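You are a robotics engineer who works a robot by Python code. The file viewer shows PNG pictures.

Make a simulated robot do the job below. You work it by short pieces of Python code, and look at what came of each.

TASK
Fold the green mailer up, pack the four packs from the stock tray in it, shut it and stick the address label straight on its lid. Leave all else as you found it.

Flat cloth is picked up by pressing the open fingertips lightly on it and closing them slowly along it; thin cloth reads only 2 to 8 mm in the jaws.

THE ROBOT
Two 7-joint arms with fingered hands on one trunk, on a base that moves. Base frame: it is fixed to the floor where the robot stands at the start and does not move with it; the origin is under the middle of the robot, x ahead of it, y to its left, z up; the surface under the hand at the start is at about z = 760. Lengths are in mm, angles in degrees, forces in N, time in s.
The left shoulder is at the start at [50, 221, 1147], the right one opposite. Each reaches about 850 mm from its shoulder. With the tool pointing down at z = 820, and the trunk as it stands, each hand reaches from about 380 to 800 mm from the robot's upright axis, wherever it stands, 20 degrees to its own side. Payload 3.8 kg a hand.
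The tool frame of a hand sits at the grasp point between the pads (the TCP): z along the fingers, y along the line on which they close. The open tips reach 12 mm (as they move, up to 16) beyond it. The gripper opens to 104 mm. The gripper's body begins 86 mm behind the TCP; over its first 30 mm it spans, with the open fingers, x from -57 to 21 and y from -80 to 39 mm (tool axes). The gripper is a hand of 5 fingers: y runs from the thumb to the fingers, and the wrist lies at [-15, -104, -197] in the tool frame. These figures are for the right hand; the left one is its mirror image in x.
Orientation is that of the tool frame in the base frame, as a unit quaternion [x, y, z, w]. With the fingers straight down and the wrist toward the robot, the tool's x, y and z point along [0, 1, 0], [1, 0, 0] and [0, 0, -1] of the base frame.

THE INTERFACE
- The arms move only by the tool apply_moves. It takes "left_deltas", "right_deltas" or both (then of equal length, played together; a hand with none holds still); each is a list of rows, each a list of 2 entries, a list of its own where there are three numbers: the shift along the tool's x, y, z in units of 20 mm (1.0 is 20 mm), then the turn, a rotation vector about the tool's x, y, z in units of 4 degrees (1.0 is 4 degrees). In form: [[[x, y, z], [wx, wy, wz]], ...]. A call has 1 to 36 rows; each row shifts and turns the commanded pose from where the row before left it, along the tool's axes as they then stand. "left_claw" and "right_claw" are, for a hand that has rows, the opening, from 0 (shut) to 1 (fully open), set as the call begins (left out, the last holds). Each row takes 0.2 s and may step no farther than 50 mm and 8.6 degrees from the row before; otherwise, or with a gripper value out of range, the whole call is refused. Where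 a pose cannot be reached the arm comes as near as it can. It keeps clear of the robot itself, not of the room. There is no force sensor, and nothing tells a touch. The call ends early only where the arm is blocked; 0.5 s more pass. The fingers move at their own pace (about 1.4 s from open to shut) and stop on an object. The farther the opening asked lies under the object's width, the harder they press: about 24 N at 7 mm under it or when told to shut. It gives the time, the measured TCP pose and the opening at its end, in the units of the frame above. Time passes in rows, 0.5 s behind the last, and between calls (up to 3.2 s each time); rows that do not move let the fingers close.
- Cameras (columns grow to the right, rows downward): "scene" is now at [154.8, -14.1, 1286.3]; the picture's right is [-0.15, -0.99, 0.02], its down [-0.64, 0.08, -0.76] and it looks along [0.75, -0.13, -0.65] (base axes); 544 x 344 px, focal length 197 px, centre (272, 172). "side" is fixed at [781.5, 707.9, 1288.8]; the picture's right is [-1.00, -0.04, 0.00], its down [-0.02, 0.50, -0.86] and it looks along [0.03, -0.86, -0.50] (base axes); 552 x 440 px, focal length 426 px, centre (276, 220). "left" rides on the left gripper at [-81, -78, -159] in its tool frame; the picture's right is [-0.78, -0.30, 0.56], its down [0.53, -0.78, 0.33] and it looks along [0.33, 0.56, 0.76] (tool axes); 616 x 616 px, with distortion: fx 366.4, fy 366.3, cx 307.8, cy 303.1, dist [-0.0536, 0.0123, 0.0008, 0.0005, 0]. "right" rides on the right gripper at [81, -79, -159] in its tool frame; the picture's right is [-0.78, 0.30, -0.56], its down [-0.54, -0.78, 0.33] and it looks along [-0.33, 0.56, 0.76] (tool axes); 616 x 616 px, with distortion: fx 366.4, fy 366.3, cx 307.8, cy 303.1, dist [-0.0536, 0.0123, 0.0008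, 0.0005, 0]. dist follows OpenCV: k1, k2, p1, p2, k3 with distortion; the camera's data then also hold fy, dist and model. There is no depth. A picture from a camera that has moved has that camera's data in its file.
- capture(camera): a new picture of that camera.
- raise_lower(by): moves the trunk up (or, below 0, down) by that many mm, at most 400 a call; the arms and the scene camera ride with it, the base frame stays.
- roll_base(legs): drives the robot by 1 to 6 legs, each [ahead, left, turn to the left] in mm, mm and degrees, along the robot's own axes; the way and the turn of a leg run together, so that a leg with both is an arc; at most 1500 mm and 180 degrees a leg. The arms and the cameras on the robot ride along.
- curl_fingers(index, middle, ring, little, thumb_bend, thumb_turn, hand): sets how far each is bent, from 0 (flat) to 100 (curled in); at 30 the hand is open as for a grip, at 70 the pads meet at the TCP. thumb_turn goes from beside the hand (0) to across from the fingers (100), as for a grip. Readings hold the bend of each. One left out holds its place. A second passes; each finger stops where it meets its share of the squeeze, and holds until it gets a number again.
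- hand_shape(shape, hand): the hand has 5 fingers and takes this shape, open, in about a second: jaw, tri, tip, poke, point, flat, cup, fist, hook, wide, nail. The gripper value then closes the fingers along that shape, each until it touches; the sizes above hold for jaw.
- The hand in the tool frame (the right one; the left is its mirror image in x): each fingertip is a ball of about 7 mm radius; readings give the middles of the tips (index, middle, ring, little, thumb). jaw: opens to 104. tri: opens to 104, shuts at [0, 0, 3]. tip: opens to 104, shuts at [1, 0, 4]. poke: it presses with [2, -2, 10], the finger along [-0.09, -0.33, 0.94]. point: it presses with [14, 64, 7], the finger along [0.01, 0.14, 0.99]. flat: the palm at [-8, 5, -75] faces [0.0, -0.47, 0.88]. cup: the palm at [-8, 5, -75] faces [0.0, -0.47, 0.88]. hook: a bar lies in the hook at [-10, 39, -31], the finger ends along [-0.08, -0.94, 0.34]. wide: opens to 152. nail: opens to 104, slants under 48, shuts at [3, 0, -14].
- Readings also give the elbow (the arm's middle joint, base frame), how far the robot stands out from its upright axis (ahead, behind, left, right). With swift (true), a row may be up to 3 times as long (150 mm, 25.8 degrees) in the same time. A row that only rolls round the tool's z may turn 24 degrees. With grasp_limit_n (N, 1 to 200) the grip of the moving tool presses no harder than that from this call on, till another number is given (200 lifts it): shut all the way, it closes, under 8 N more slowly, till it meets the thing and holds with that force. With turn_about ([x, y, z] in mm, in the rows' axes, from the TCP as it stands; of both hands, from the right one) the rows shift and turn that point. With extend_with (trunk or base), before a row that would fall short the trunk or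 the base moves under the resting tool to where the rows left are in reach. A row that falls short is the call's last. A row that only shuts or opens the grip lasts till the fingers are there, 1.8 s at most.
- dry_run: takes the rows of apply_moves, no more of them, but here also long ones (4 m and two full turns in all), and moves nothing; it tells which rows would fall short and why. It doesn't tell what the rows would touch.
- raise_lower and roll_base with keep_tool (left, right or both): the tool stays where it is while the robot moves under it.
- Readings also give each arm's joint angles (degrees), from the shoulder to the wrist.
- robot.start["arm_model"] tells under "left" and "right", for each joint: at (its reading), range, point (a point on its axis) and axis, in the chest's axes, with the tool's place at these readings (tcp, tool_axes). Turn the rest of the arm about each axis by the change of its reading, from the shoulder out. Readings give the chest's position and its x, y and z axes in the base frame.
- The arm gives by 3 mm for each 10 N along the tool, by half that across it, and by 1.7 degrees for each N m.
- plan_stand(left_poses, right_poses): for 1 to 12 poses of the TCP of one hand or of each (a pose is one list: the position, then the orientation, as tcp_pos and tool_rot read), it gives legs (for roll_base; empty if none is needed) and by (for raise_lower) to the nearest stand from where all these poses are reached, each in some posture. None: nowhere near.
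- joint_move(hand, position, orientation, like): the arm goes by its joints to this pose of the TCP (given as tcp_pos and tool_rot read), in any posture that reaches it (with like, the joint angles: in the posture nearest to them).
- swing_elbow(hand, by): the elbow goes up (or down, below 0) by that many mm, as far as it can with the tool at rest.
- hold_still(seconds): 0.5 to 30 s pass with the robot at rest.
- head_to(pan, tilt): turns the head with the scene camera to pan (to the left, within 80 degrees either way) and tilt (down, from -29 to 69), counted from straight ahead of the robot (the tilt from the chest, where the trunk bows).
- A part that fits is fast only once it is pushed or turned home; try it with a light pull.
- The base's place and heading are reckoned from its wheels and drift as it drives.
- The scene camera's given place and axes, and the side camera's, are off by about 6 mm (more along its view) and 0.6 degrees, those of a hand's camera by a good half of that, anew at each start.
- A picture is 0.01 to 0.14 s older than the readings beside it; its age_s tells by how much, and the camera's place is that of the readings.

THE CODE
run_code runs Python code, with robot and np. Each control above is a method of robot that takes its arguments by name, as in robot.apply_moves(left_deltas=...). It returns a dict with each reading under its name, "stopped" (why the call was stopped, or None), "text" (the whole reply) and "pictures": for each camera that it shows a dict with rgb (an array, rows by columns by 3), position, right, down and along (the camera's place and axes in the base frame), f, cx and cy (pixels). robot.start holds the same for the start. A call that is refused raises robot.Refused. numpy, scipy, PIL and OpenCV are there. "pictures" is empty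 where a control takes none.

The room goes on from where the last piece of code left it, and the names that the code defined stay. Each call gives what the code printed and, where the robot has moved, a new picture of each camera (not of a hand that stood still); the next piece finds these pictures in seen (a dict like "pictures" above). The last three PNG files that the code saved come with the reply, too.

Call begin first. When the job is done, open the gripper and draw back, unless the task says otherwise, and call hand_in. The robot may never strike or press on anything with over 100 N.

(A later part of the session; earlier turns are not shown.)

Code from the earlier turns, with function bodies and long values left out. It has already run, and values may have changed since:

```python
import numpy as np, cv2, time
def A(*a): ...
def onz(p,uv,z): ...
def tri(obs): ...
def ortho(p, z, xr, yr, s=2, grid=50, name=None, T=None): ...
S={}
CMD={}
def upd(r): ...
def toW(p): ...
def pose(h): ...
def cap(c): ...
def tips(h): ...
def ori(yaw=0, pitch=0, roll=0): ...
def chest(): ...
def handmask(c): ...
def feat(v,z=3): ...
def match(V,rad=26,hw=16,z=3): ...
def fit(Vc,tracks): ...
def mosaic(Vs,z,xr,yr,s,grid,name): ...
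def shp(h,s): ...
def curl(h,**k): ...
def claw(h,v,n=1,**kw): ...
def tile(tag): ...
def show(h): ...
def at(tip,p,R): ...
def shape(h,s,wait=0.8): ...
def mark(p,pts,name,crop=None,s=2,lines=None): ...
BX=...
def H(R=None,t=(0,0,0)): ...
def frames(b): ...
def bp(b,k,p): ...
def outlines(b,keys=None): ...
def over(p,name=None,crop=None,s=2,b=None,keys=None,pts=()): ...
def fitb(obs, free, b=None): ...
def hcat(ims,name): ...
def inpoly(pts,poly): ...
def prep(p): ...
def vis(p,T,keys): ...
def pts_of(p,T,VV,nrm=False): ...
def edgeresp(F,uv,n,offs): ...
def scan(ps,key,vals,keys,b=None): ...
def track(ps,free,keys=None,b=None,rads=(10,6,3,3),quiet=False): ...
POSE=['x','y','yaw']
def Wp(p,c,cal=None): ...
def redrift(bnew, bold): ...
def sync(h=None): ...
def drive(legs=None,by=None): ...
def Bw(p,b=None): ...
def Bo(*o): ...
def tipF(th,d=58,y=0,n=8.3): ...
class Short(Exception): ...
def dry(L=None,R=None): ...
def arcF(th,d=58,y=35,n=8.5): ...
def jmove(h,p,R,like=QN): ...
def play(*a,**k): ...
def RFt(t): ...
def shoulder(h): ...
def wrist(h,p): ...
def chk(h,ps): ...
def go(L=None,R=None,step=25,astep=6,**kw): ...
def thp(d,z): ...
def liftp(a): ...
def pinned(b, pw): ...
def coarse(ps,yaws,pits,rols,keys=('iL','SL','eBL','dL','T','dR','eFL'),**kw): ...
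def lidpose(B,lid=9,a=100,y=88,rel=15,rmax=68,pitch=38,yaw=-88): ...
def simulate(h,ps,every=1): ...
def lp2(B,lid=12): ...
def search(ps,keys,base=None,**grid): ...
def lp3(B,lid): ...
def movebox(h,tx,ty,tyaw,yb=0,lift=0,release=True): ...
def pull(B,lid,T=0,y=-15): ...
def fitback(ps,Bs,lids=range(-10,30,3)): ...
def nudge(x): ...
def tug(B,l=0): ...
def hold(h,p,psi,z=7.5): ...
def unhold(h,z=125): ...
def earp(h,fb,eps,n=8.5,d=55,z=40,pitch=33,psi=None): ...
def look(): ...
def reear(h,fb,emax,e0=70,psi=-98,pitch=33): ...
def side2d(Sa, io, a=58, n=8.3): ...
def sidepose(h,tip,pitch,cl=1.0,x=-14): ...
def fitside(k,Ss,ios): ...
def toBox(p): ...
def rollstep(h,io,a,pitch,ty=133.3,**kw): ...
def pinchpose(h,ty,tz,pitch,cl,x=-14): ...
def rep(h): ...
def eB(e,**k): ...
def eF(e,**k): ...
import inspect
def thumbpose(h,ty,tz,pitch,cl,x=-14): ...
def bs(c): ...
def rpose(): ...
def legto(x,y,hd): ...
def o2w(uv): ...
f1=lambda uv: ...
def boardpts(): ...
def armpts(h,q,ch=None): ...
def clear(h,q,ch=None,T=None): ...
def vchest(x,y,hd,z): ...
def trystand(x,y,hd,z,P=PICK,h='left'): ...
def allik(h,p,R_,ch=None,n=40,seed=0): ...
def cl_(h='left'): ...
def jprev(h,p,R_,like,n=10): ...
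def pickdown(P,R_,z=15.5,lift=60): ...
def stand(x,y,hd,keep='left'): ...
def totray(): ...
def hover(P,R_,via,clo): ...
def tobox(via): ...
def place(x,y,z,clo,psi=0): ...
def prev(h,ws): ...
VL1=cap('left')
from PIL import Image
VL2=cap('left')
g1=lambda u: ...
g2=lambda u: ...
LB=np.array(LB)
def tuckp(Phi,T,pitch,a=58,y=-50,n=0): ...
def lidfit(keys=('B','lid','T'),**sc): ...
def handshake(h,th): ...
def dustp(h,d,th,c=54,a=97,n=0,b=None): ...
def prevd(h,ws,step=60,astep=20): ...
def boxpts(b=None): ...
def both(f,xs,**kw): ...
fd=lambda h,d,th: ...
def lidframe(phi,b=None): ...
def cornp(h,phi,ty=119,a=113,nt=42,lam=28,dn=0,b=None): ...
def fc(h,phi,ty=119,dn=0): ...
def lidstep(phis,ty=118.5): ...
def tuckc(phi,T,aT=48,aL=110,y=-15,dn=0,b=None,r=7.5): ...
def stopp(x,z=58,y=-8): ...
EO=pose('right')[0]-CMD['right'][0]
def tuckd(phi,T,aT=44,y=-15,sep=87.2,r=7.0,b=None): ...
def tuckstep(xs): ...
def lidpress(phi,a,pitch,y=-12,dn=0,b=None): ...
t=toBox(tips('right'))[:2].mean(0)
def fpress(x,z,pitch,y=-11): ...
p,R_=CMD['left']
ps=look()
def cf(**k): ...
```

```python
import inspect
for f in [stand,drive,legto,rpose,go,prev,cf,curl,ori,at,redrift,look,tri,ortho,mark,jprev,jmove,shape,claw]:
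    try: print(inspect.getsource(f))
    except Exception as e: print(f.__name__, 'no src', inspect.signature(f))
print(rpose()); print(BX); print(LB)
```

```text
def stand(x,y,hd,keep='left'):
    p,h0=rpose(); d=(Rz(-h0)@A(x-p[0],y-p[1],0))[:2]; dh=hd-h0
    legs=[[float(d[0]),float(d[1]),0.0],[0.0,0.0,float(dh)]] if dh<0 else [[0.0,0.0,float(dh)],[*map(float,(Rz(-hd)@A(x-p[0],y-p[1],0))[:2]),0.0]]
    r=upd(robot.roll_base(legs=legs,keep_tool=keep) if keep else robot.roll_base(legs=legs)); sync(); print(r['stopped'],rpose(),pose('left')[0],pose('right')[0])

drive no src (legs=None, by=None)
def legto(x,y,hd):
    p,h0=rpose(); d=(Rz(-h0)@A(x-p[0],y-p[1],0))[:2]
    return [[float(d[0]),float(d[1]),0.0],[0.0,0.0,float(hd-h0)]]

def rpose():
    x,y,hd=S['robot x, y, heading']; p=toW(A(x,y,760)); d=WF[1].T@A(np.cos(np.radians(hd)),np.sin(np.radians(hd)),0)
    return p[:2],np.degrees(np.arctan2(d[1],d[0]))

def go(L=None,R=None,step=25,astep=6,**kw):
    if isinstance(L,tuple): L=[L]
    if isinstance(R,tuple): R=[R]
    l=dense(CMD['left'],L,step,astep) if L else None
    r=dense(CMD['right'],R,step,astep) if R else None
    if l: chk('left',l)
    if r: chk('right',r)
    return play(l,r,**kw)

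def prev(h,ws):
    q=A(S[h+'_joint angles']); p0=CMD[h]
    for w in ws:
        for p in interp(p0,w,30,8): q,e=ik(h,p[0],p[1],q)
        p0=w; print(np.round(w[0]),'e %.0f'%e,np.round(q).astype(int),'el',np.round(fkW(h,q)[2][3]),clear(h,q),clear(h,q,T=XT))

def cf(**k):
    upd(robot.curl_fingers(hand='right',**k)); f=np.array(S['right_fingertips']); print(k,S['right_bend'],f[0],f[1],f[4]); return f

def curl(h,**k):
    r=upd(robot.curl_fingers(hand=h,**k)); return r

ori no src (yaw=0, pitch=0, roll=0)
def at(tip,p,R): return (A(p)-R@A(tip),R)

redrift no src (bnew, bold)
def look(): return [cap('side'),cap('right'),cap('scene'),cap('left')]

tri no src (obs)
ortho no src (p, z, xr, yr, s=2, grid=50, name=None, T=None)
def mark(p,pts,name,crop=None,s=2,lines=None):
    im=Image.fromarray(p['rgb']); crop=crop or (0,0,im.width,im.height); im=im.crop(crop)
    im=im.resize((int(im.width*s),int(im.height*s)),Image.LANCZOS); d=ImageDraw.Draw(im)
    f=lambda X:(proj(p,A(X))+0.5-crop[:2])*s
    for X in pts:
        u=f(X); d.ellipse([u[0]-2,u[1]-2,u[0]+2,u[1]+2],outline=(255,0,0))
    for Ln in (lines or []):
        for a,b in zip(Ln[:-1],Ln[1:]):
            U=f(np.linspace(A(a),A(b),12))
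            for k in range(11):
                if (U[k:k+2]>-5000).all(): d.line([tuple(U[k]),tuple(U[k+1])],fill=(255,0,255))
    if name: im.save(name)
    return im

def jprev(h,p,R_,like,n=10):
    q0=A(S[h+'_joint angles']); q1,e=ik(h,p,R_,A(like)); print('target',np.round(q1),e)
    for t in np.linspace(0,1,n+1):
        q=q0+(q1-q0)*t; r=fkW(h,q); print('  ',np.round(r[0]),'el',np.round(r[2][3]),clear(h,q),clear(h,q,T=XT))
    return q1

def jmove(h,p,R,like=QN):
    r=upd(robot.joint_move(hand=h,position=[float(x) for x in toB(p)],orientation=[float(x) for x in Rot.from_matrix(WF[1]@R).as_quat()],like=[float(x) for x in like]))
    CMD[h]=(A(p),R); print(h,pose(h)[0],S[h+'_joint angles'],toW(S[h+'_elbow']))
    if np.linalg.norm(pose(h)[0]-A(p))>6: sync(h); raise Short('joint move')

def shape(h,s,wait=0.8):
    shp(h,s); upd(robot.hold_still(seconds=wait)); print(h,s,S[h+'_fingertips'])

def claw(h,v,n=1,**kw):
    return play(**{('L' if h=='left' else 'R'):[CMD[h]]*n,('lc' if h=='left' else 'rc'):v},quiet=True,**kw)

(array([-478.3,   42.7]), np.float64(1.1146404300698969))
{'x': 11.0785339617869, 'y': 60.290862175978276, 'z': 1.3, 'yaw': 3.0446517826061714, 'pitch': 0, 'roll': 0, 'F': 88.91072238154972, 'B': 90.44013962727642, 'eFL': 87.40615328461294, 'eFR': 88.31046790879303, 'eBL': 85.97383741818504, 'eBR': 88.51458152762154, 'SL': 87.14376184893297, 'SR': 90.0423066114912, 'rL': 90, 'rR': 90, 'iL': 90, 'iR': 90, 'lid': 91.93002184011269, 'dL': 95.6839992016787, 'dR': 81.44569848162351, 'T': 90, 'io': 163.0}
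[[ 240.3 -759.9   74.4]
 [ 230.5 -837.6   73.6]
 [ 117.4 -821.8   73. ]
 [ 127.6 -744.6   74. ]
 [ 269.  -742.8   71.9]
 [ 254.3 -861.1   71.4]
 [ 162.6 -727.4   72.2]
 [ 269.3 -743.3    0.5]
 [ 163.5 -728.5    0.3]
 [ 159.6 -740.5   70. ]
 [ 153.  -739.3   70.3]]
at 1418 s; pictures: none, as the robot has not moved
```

```python
ps=look()
for n,p in zip(['side','right','scene','left'],ps): Image.fromarray(p['rgb']).resize((p['rgb'].shape[1]*2,p['rgb'].shape[0]*2),Image.LANCZOS).save(f'c_{n}.png')
Image.fromarray(VL1['rgb']).save('vl1.png');Image.fromarray(VL2['rgb']).save('vl2.png')
Image.fromarray(ps[0]['rgb']).resize((1104,880),Image.LANCZOS).save('c_side.png')
print({k:v for k,v in S.items() if k not in('pictures','text')})
```

```text
{'stopped': None, 'clock': 1418.2, 'left_tcp_pos': [797.6, 256.3, 904.3], 'left_tool_rot': [0.976, 0.033, 0.009, 0.215], 'left_width': 90.6, 'left_shape': 'tri', 'left_bend': [36.0, 36.0, 95.0, 96.0, 34.0, 98.0], 'left_fingertips': [[-8.6, 50.9, 3.9], [8.0, 51.3, 3.5], [25.4, -7.0, -54.5], [35.7, -7.9, -62.7], [1.4, -53.4, 4.4]], 'left_joint angles': [89.3, 73.7, -101.1, 102.0, 150.0, -36.5, -81.9], 'left_elbow': [571.4, 646.8, 1140.2], 'right_tcp_pos': [650.8, -91.0, 960.0], 'right_tool_rot': [0.76, 0.644, 0.057, 0.066], 'right_width': 24.9, 'right_shape': 'fingers', 'right_bend': [40.0, 40.0, 100.0, 100.0, 80.0, 100.0], 'right_fingertips': [[5.7, 46.0, 4.2], [-10.9, 45.9, 4.5], [-23.4, -9.0, -62.8], [-35.7, -8.7, -66.8], [2.4, 6.6, -3.1]], 'right_joint angles': [30.4, 56.2, -24.5, 136.6, 36.4, -79.5, 43.4], 'right_elbow': [256.2, -250.5, 1014.7], 'trunk travel left (down, up)': [-239.0, 217.0], 'robot x, y, heading': [268.4, 226.1, -18.5], 'stands out': [545.0, 355.0, 560.0, 534.0], 'chest position': [273.6, 225.3, 1166.4], 'chest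 axes': [[0.9416, -0.313, -0.1244], [0.3154, 0.9489, 0.0], [0.1181, -0.0392, 0.9922]], 'head pan, tilt': [-0.1, 38.1], 'arm_model': {'left': {'at': [22.03, 23.52, -13.59, 127.75, 15.53, -98.46, 24.78], 'range': [[-66.0, 170.0], [-23.0, 147.0], [-147.0, 147.0], [2.0, 144.0], [-164.0, 164.0], [-115.0, 115.0], [-172.0, 172.0]], 'point': [[39.7, 152.1, 0.2], [39.7, 221.1, 0.2], [69.9, 256.1, -74.2], [167.9, 331.3, -239.7], [248.5, 293.2, -176.9], [366.6, 200.7, -11.9], [405.5, 200.7, -50.7]], 'axis': [[0.0, -1.0, 0.0], [0.9269, 0.0, 0.3753], [-0.3441, -0.399, 0.8499], [-0.0722, -0.8913, -0.4477], [-0.5295, 0.4147, -0.7401], [-0.296, -0.9079, -0.2969], [-0.7085, 0.0001, 0.7057]], 'slides': [False, False, False, False, False, False, False], 'tcp': [497.8, 185.7, -192.4], 'tool_axes': [[0.0001, 1.0, 0.0], [0.99, -0.0001, 0.1411], [0.1411, 0.0, -0.99]]}, 'right': {'at': [55.73, 64.97, -39.16, 138.33, 53.87, -91.86, 58.8], 'range': [[-66.0, 170.0], [-23.0, 147.0], [-147.0, 147.0], [2.0, 144.0], [-164.0, 164.0], [-115.0, 115.0], [-172.0, 172.0]], 'point': [[39.7, -152.0, 0.2], [39.7, -221.1, 0.2], [70.4, -300.5, -20.6], [168.7, -477.8, -59.9], [231.8, -400.0, -16.6], [308.4, -209.4, 70.3], [347.3, -209.4, 31.5]], 'axis': [[0.0, -1.0, 0.0], [-0.563, 0.0, -0.8265], [0.3497, -0.9061, -0.2382], [-0.2251, -0.328, 0.9175], [0.3434, 0.8545, 0.3898], [0.6037, -0.5188, 0.6053], [0.7079, -0.0004, -0.7063]], 'slides': [False, False, False, False, False, False, False], 'tcp': [439.4, -194.5, -110.3], 'tool_axes': [[0.0009, 1.0, 0.0004], [0.9901, -0.0009, 0.1403], [0.1403, 0.0002, -0.9901]]}}, 'taken': '', "right joints allow a turn about the tool's z of": [40.0, -220.0], "left joints allow a turn about the tool's z of": [140.0, -20.0], 'right hand out of reach, approached as far as the arm can':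 'row 4 (row 4: joint 4 at its end (1 is at the shoulder); short by 4.0 mm and 1.0 degrees)', 'left hand out of reach, approached as far as the arm can': 'row 1', 'stopped in row 3 (right hand)': 'the arm was blocked; the commanded pose is now the measured one', 'cut short': 'leg 1'}
at 1418 s; pictures: vl1.png, vl2.png, c_side.png
```

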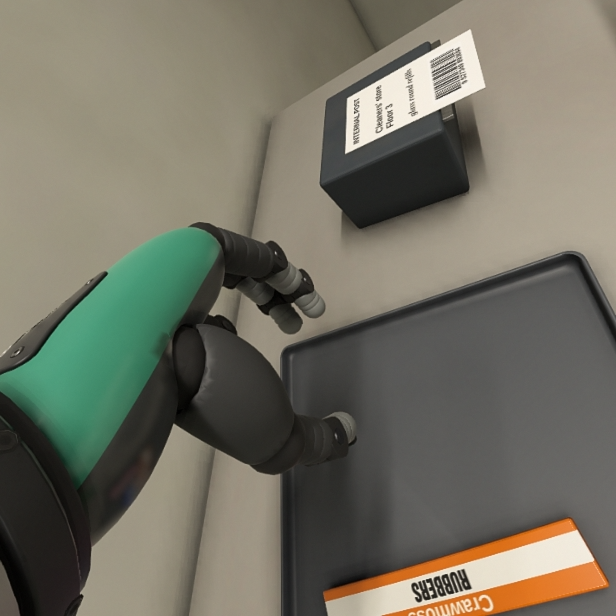

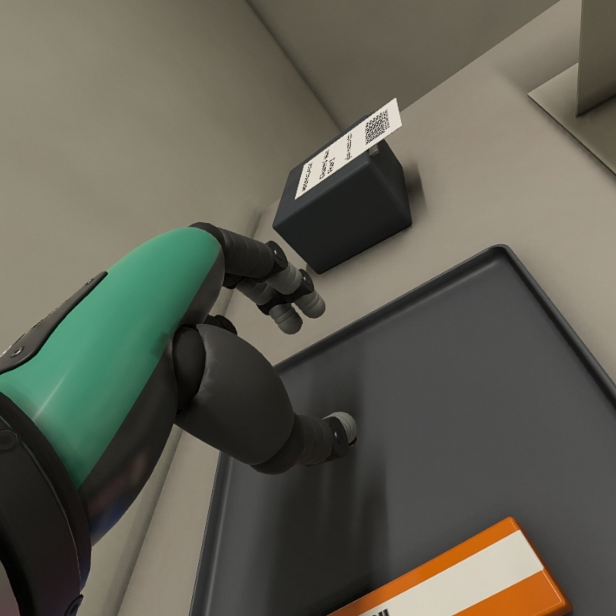

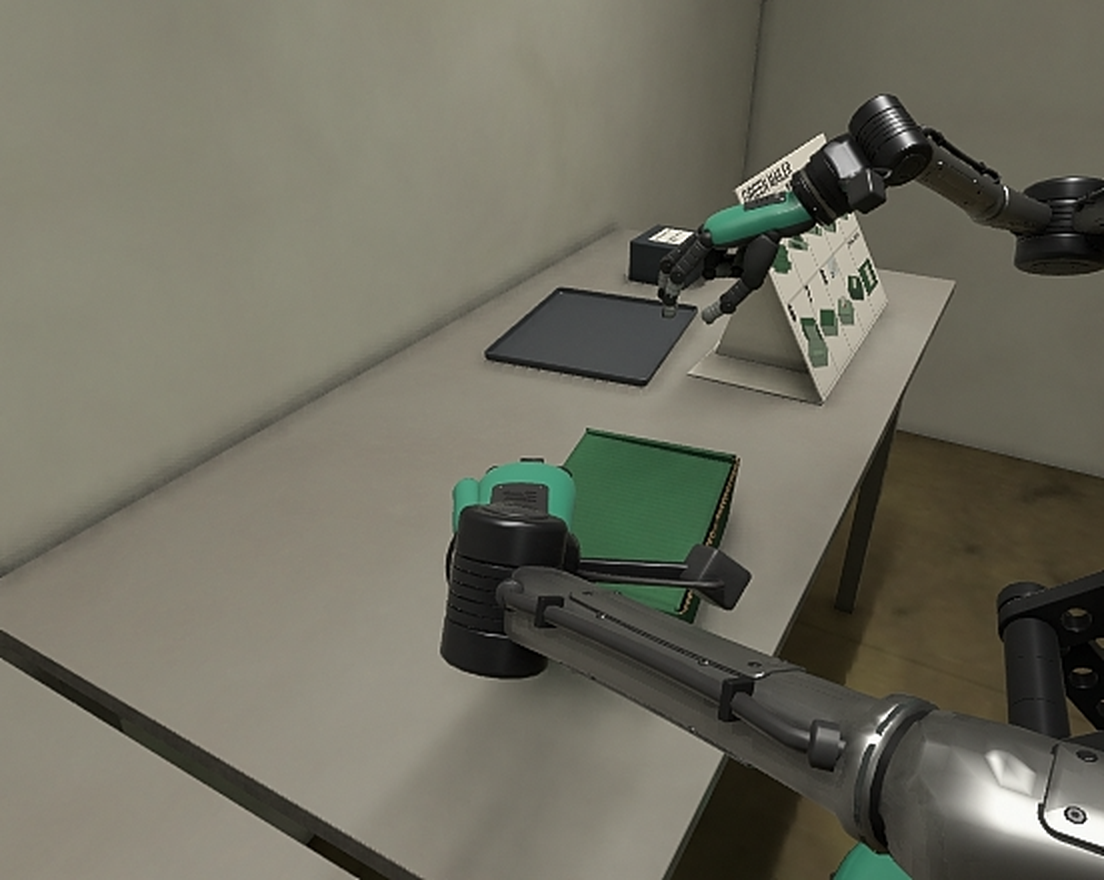

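```python
sd=ps[0]
for uv in [(902,431),(1000,453),(1100,475)]: print('wall',onz(sd,A(uv)/2,-760))
for uv in [(955,281),(615,229),(880,268)]: print('table',onz(sd,A(uv)/2,0))
print('leg',onz(sd,A(845,612)/2,-760))
r=upd(robot.head_to(pan=-65,tilt=35))
sc=cap('scene'); Image.fromarray(sc['rgb']).resize((1088,688),Image.LANCZOS).save('c_scene.png')
```

```text
wall [ -240.6 -1817.4  -760. ]
wall [ -512.4 -1796.1  -760. ]
wall [ -766.5 -1778.8  -760. ]
table [-253.3 -961.1    0. ]
table [  420.7 -1018.3     0. ]
table [-122.4 -981.2    0. ]
leg [-194.5 -906.9 -760. ]
at 1420 s; pictures: scene, side, c_scene.png
```

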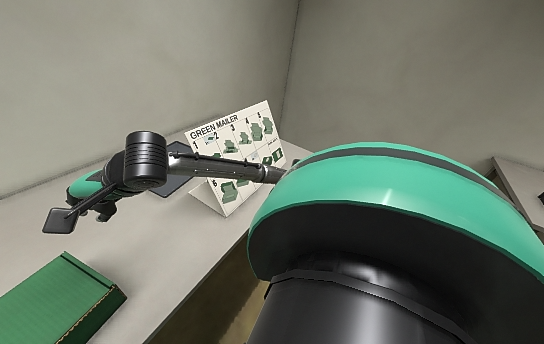

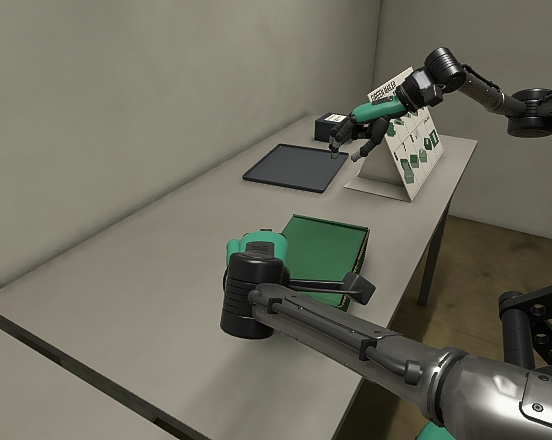

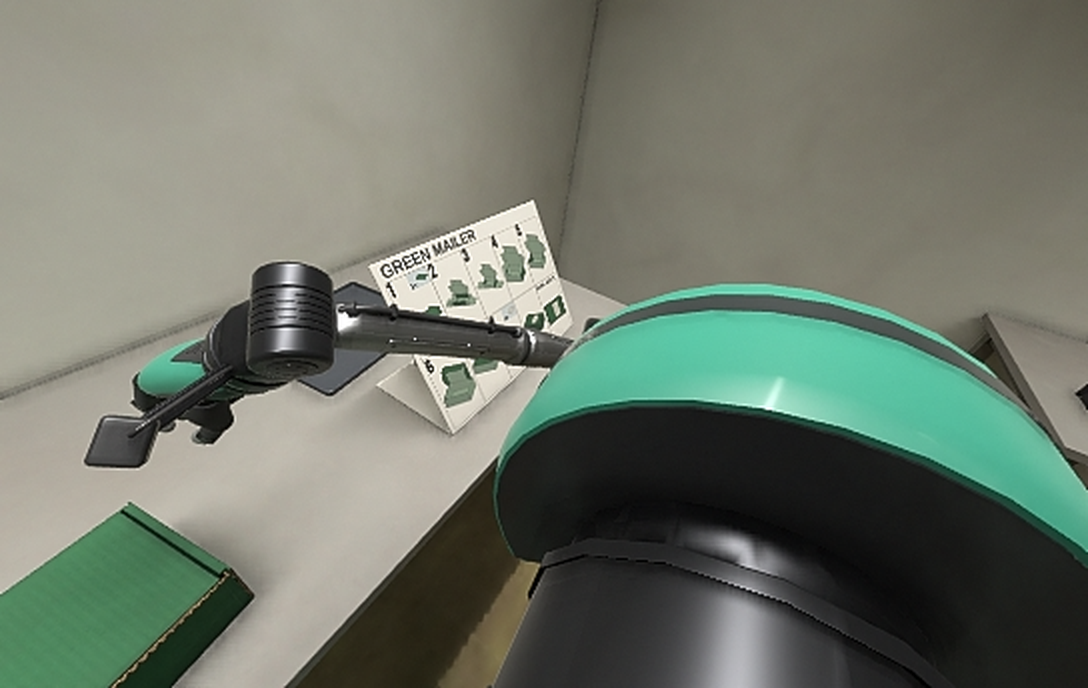

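```python
for uv in [(985,314),(1040,420),(1088,345),(1055,450)]: print(uv,onz(sc,A(uv)/2,0))
r=upd(robot.head_to(pan=-80,tilt=15))
sc2=cap('scene'); Image.fromarray(sc2['rgb']).resize((1088,688),Image.LANCZOS).save('c_scene.png')
```

```text
(985, 314) [-1265.9 -1661.9     0. ]
(1040, 420) [-1188.  -1089.3     0. ]
(1088, 345) [-1520.1 -1643.4     0. ]
(1055, 450) [-1172.8  -985.7     0. ]
at 1421 s; pictures: scene, side, c_scene.png
```

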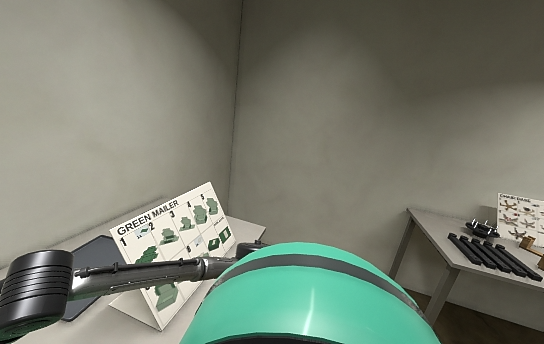

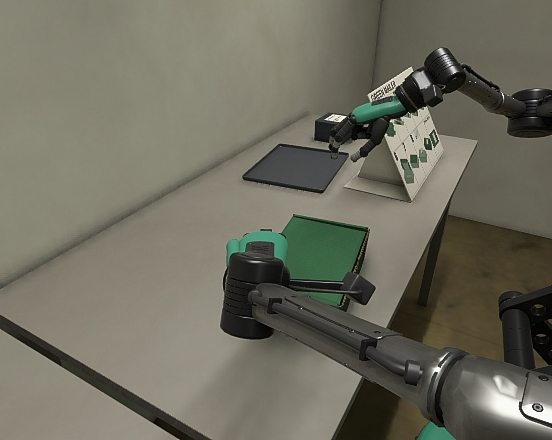

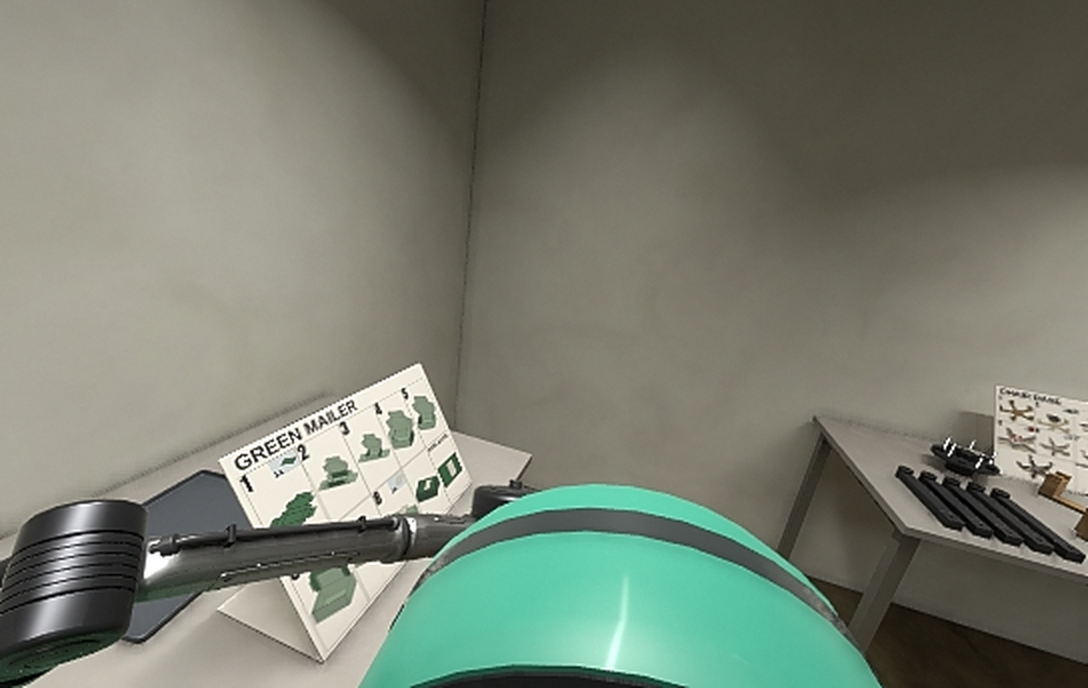

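```python
print(onz(sc2,A(903,533)/2,0), onz(sc2,A(531,456)/2,0), onz(sc2,A(420,363)/2,265))
upd(robot.head_to(pan=0,tilt=38)); sync()
print(pose('left'),pose('right'))
Lp=CMD['left']
prev('left',[(Lp[0]+A(0,20,120),Lp[1]),(A(-60,260,320),ori(-30,20))])
prev('right',[(A(-80,-130,330),ori(10,25))])
```

```text
[-1170.6  -981.9     0. ] [-262.2 -956.5    0. ] [ -12.1 -806.6  265. ]
(array([ 10. , 248.8, 144.2]), array([[ 0.9,  0.4,  0.2],
       [ 0.4, -0.8, -0.4],
       [ 0. ,  0.4, -0.9]])) (array([ -11.4, -127.7,  199.3]), array([[-0.2,  1. ,  0.2],
       [ 1. ,  0.2,  0. ],
       [ 0. ,  0.2, -1. ]]))
[ 10. 269. 264.] e 0 [103  78 -97 105 143 -48 -64] el [-358.  548.  407.] (631, 'knuckle') (174, 'knuckle')
[-60. 260. 320.] e 0 [114  96 -92 140  84 -46  20] el [-446.  559.  401.] (637, 'knuckle') (213, 'knuckle')
[ -80. -130.  330.] e 61 [ 167   76 -144  141   67  -54   61] el [-371. -455.  475.] (239, 'knuckle') (204, 'thumb')
at 1423 s; pictures: scene, side
```

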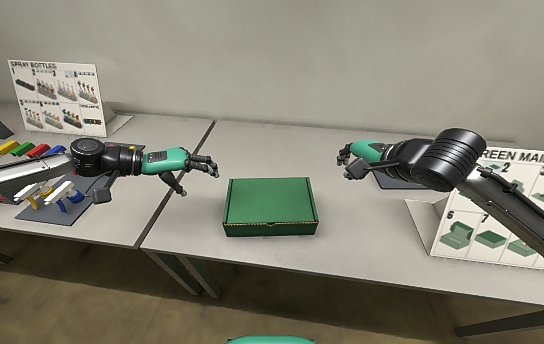

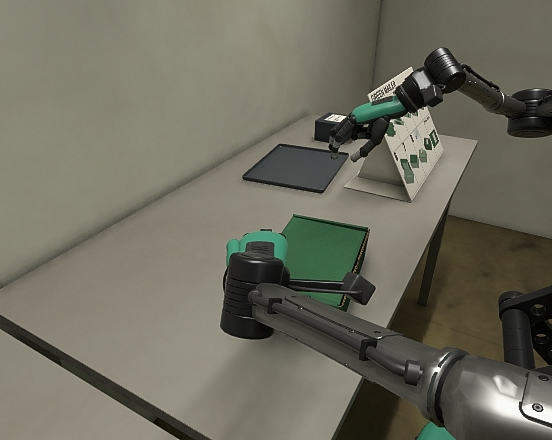

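```python
go(L=[(Lp[0]+A(0,20,110),Lp[1])])
prev('left',[(A(-10,300,260),ori(-30,20)),(A(0,330,270),ori(0,20))])
q=jprev('left',A(-20,330,280),ori(10,30),like=[40,35,-30,125,25,-80,25])
prev('right',[(A(0,-150,260),ori(10,25)),(A(10,-170,280),ori(20,40))])
```

```text
left at [  9.6 268.4 250.4] err [-0.4 -0.4 -3.8] ang 0.1 w 90.6 q [ 99  79 -94 105 143 -47 -65]
[-10. 300. 260.] e 0 [104  93 -96 129  84 -35   9] el [-432.  559.  400.] (662, 'knuckle') (185, 'knuckle')
[  0. 330. 270.] e 0 [106  90 -95 137  46 -56  60] el [-416.  558.  404.] (636, 'cam') (194, 'thumb')
target [ 15.  63.  -0. 141.  28. -77.  52.] 25.656058387400762
   [  9. 268. 249.] el [-358.  548.  402.] (628, 'knuckle') (161, 'knuckle')
   [-12. 250. 231.] el [-351.  545.  393.] (602, 'knuckle') (130, 'knuckle')
   [-27. 239. 217.] el [-345.  543.  382.] (584, 'knuckle') (106, 'knuckle')
   [-36. 233. 206.] el [-342.  541.  370.] (573, 'knuckle') (89, 'knuckle')
   [-39. 232. 200.] el [-341.  539.  357.] (568, 'knuckle') (81, 'knuckle')
   [-36. 235. 199.] el [-343.  536.  342.] (571, 'knuckle') (82, 'knuckle')
   [-29. 243. 204.] el [-347.  534.  328.] (580, 'knuckle') (92, 'knuckle')
   [-20. 256. 214.] el [-355.  532.  313.] (597, 'knuckle') (112, 'knuckle')
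   [-10. 275. 231.] el [-366.  531.  299.] (605, 'cam') (141, 'knuckle')
   [ -2. 301. 253.] el [-379.  529.  286.] (606, 'cam') (163, 'thumb')
   [  1. 334. 281.] el [-396.  527.  276.] (617, 'cam') (192, 'thumb')
[   0. -150.  260.] e 6 [ 25  68 -15 141  35 -65  50] el [-361. -444.  301.] (192, 'knuckle') (146, 'thumb')
[  10. -170.  280.] e 0 [-18  71  21 141  30 -33  45] el [-435. -456.  311.] (175, 'knuckle') (168, 'thumb')
at 1425 s; pictures: scene, left, side
```

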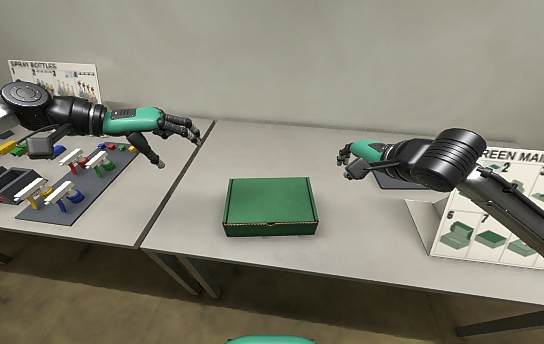

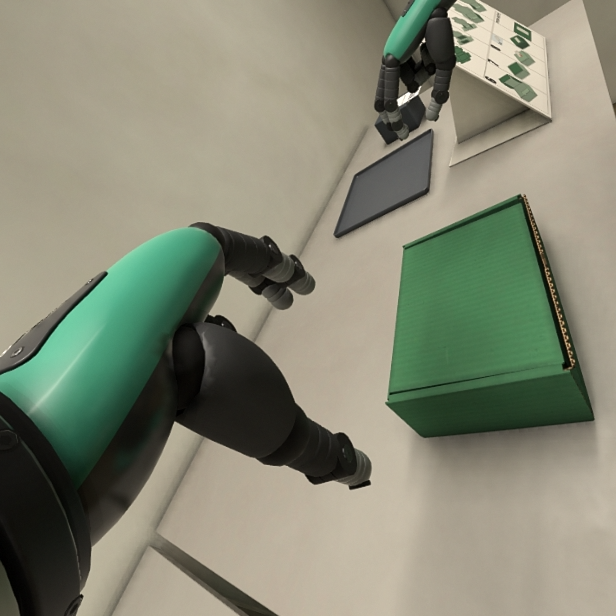

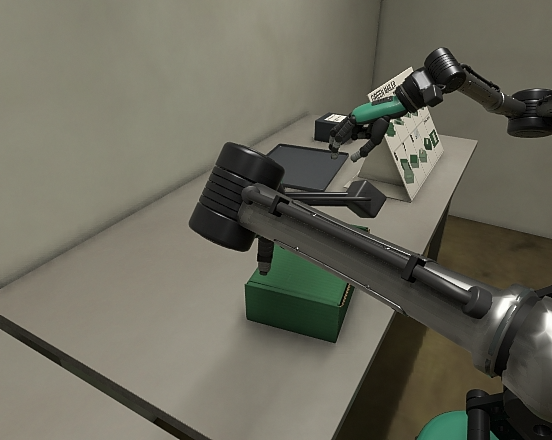

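```python
prev('left',[(A(-50,180,340),ori(-70,25))])
prev('right',[(A(10,-130,250),ori(35,35))])
go(L=[(A(-50,180,340),ori(-70,25))],R=[(A(10,-130,250),ori(35,35))])
print(S['stands out'])
```

```text
[-50. 180. 340.] e 0 [110  78 -90 121 134 -46 -41] el [-357.  547.  421.] (562, 'knuckle') (199, 'thumb')
[  10. -130.  250.] e 0 [  0  77   1 134  56 -24  22] el [-401. -461.  335.] (176, 'flange') (133, 'thumb')
left at [-52.  177.1 334.5] err [-2.  -2.9 -5.5] ang 0.4 w 90.6 q [108  78 -90 121 133 -44 -41]
right at [   9.6 -132.4  249.7] err [-0.4 -2.4 -0.3] ang 0.4 w 24.9 q [ -1  77   2 133  56 -23  21]
[540.0, 355.0, 568.0, 581.0]
at 1426 s; pictures: scene, right, left, side
```

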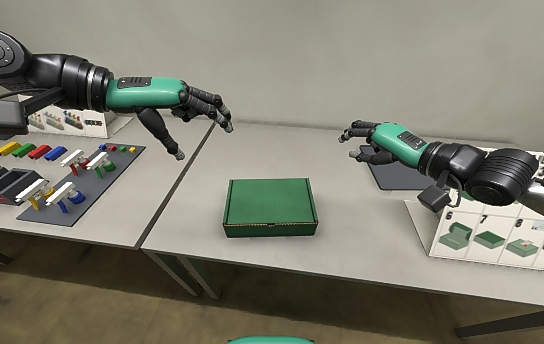

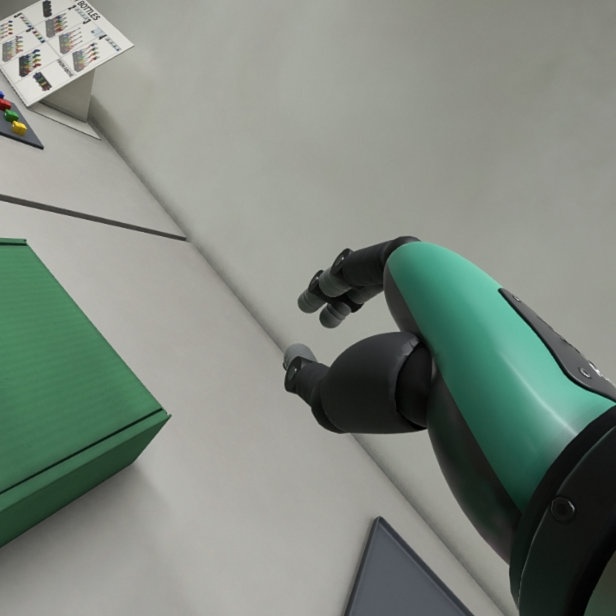

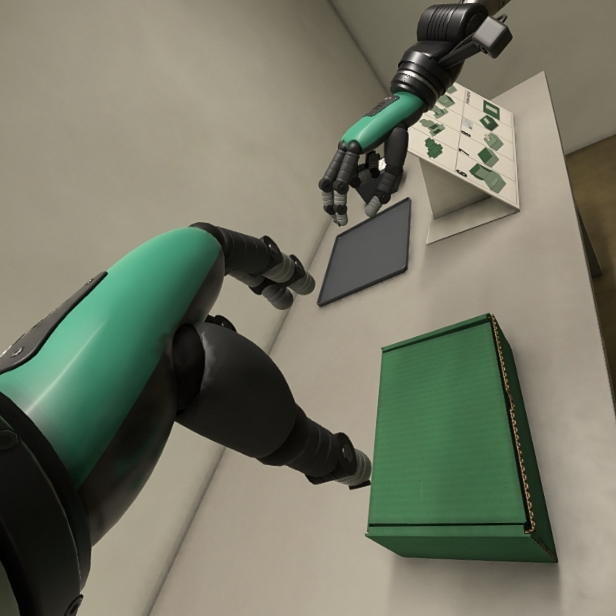

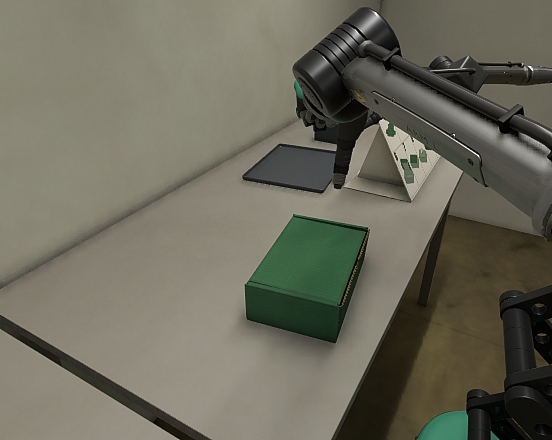

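```python
r=upd(robot.roll_base(legs=[[-190.0,0.0,0.0],[0.0,-940.0,0.0]])); sync(); print(r['stopped'],rpose(),pose('left')[0],pose('right')[0])
```

```text
None (array([-646.9, -900.3]), np.float64(1.7146404300698972)) [-220.  -763.4  334.5] [ -154.  -1073.1   250.3]
at 1433 s; pictures: scene, right, left, side
```

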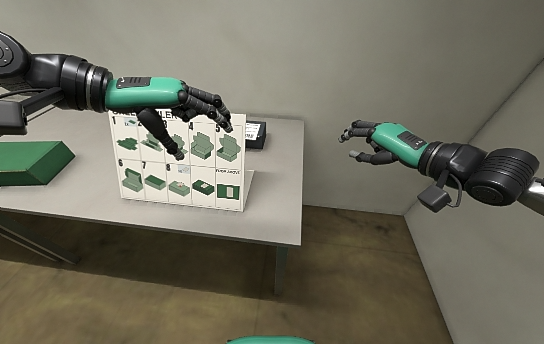

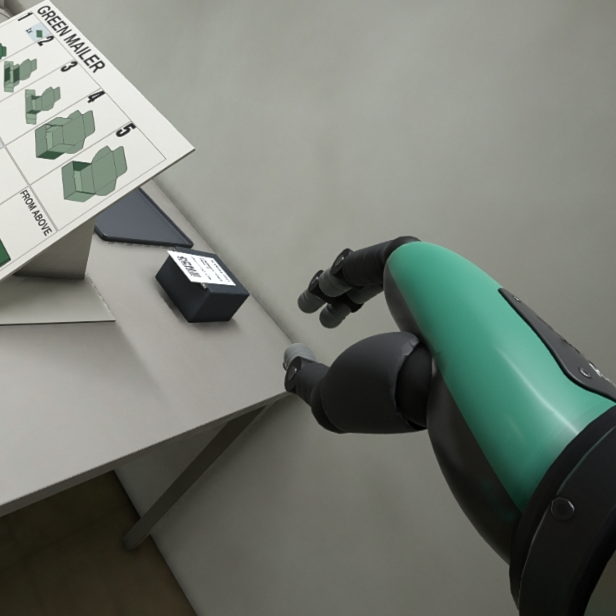

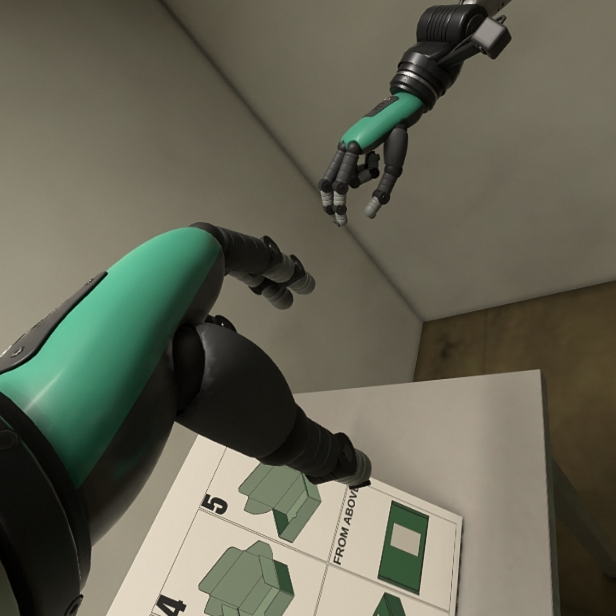

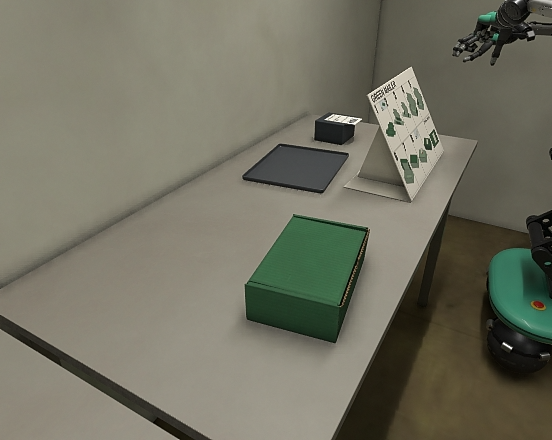

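```python
ps=look()
mark(ps[1],LB,'m1.png',crop=(60,120,300,360),s=4,lines=[[LB[0],LB[1],LB[2],LB[3],LB[0]]])
mark(ps[3],[],'m2.png',crop=(300,460,500,616),s=5)
print('table corner',onz(ps[3],A(541,370),0),onz(ps[2],A(301,245),0),'back',onz(ps[2],A(304,120),0))
print('board corners', onz(ps[3],A(462,517),0), onz(ps[1],A(195,150),265), onz(ps[1],A(115,321),1), onz(ps[2],A(243,211),0))
print('leg foot',onz(ps[2],A(279,296),-760))
```

```text
table corner [-257.3 -966.9   -0. ] [-258.1 -973.4    0. ] back [  415.9 -1039.6     0. ]
board corners [-152.3 -794.7    0. ] [ -12.6 -818.4  265. ] [  37.9 -811.9    1. ] [-150.5 -794.2    0. ]
leg foot [-219.9 -934.  -760. ]
at 1433 s; pictures: m1.png, m2.png
```

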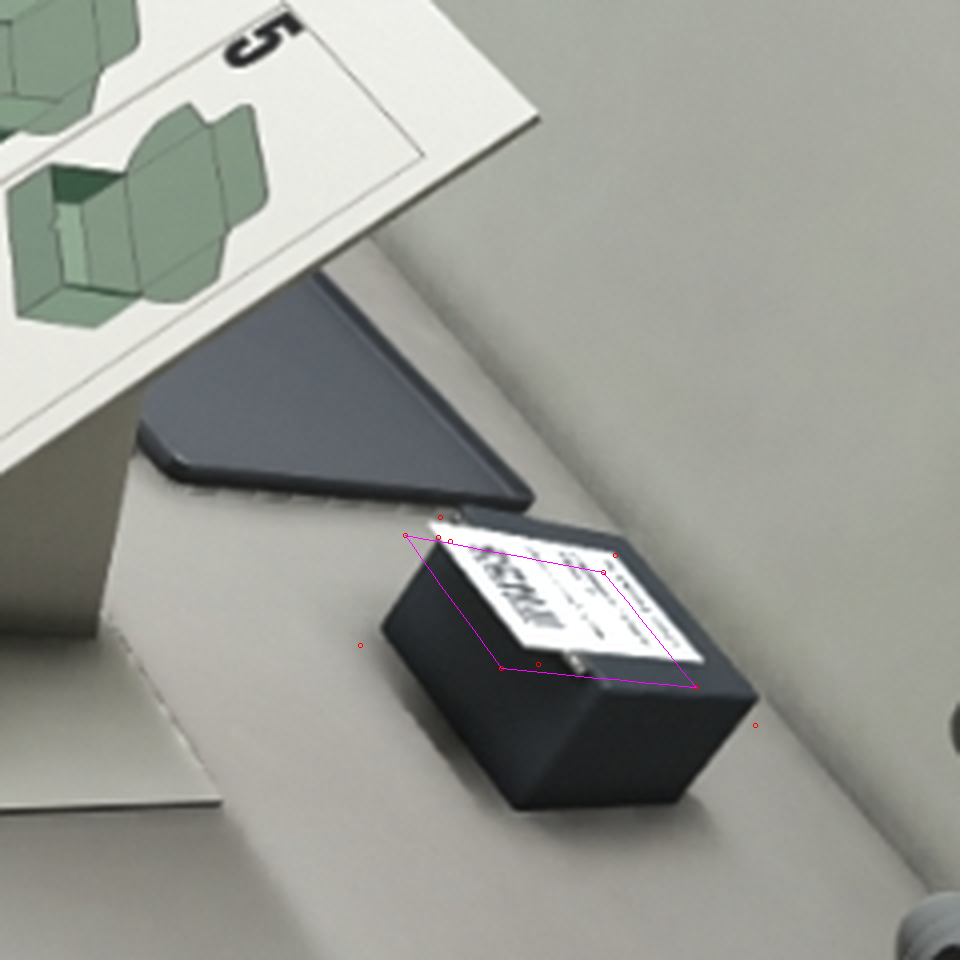

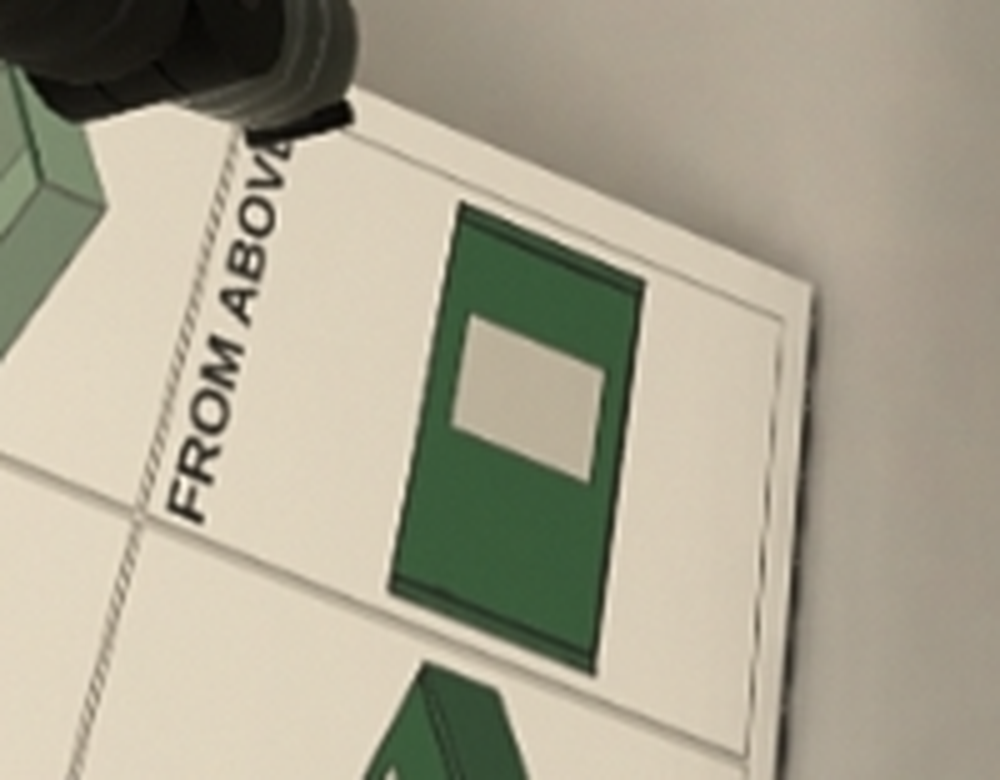

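```python
upd(robot.head_to(pan=0,tilt=69)); sc=cap('scene'); sd=cap('side')
mark(sc,[A(*rpose()[0],-760)],'m1.png',crop=(130,40,420,344),s=3)
mark(sd,[A(*rpose()[0],-760)],'m2.png',crop=(400,200,552,400),s=5)
for z in (-450,-500,-550): print(z,onz(ps[2],A(272,337),z))
```

```text
-450 [-425.9 -898.1 -450. ]
-500 [-422.  -898.2 -500. ]
-550 [-418.1 -898.4 -550. ]
at 1434 s; pictures: scene, side, m1.png, m2.png
```

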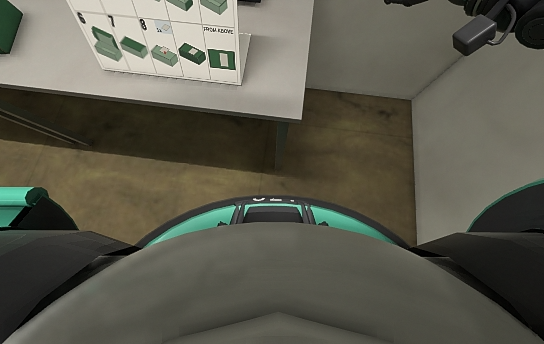

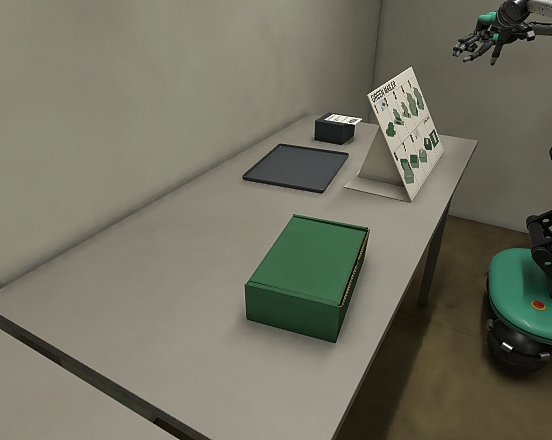

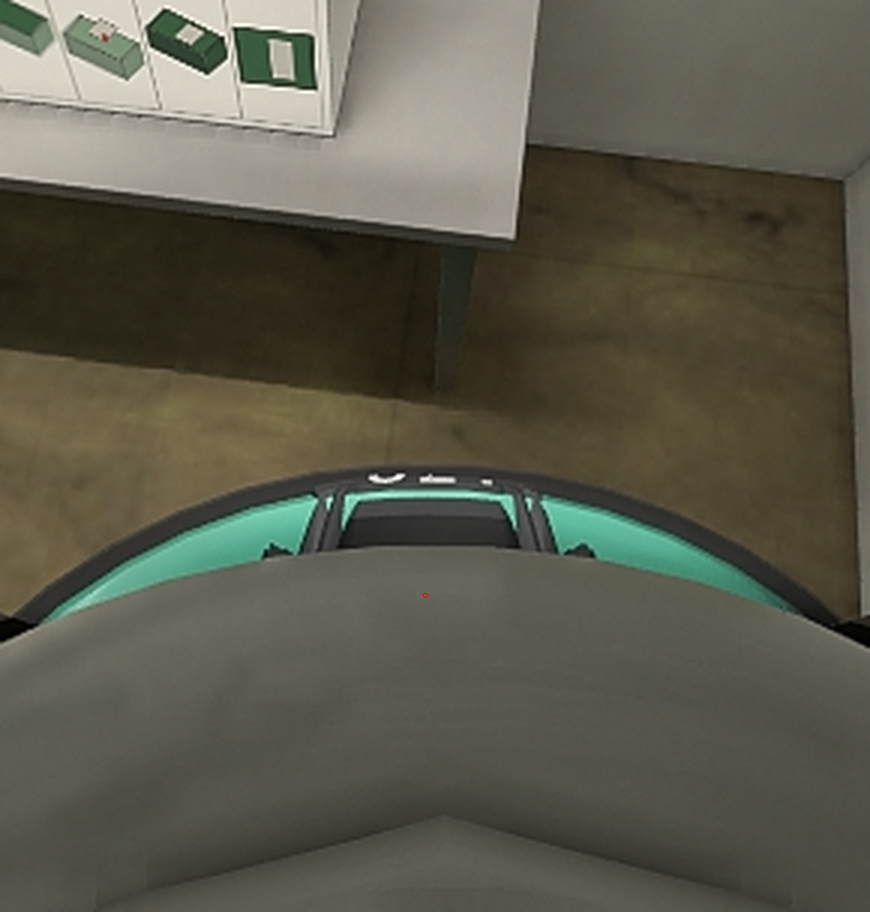

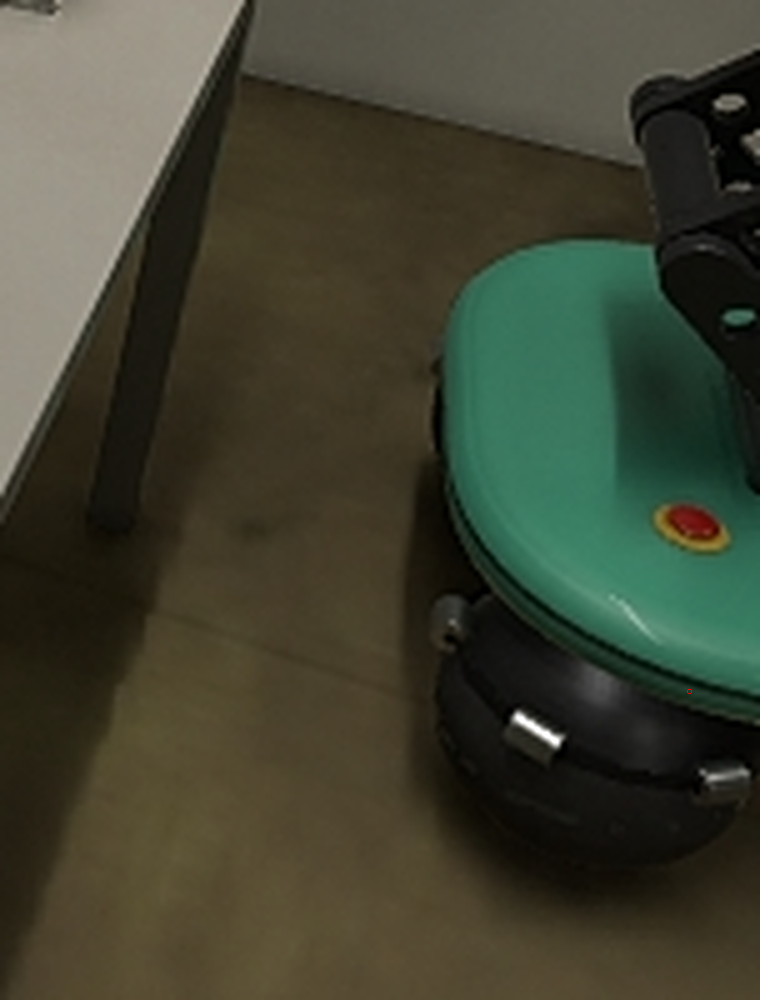

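```python
upd(robot.head_to(pan=0,tilt=38))
for uv in [(487,280),(487,344),(486,324),(520,372),(427,303),(418,303)]:
    print(uv,[np.round(onz(sd,A(uv),z)) for z in (-440,-480,-520,-600,-680,-760)])
print('leg',onz(sc,A(130+444/3,40+390/3),-760), onz(sc,A(130+515/3,40+240/3),0))
print(rpose(), toW(S['chest position']))
```

```text
(487, 280) [array([-388., -752., -440.]), array([-396., -811., -480.]), array([-404., -870., -520.]), array([-421., -988., -600.]), array([ -437., -1106.,  -680.]), array([ -453., -1224.,  -760.])]
(487, 344) [array([-394., -419., -440.]), array([-403., -464., -480.]), array([-411., -509., -520.]), array([-427., -599., -600.]), array([-444., -690., -680.]), array([-461., -780., -760.])]
(486, 324) [array([-390., -509., -440.]), array([-398., -557., -480.]), array([-406., -606., -520.]), array([-422., -704., -600.]), array([-438., -802., -680.]), array([-455., -900., -760.])]
(520, 372) [array([-480., -344., -440.]), array([-492., -386., -480.]), array([-504., -428., -520.]), array([-528., -512., -600.]), array([-551., -596., -680.]), array([-575., -681., -760.])]
(427, 303) [array([-206., -535., -440.]), array([-207., -585., -480.]), array([-207., -635., -520.]), array([-208., -735., -600.]), array([-209., -836., -680.]), array([-210., -936., -760.])]
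(418, 303) [array([-178., -523., -440.]), array([-178., -572., -480.]), array([-177., -622., -520.]), array([-176., -721., -600.]), array([-175., -820., -680.]), array([-173., -919., -760.])]
leg [-215.7 -931.8 -760. ] [-261.4 -974.5    0. ]
(array([-646.9, -900.2]), np.float64(1.7146404300698972)) [-641.  -901.3  409.1]
at 1436 s; pictures: scene, side
```

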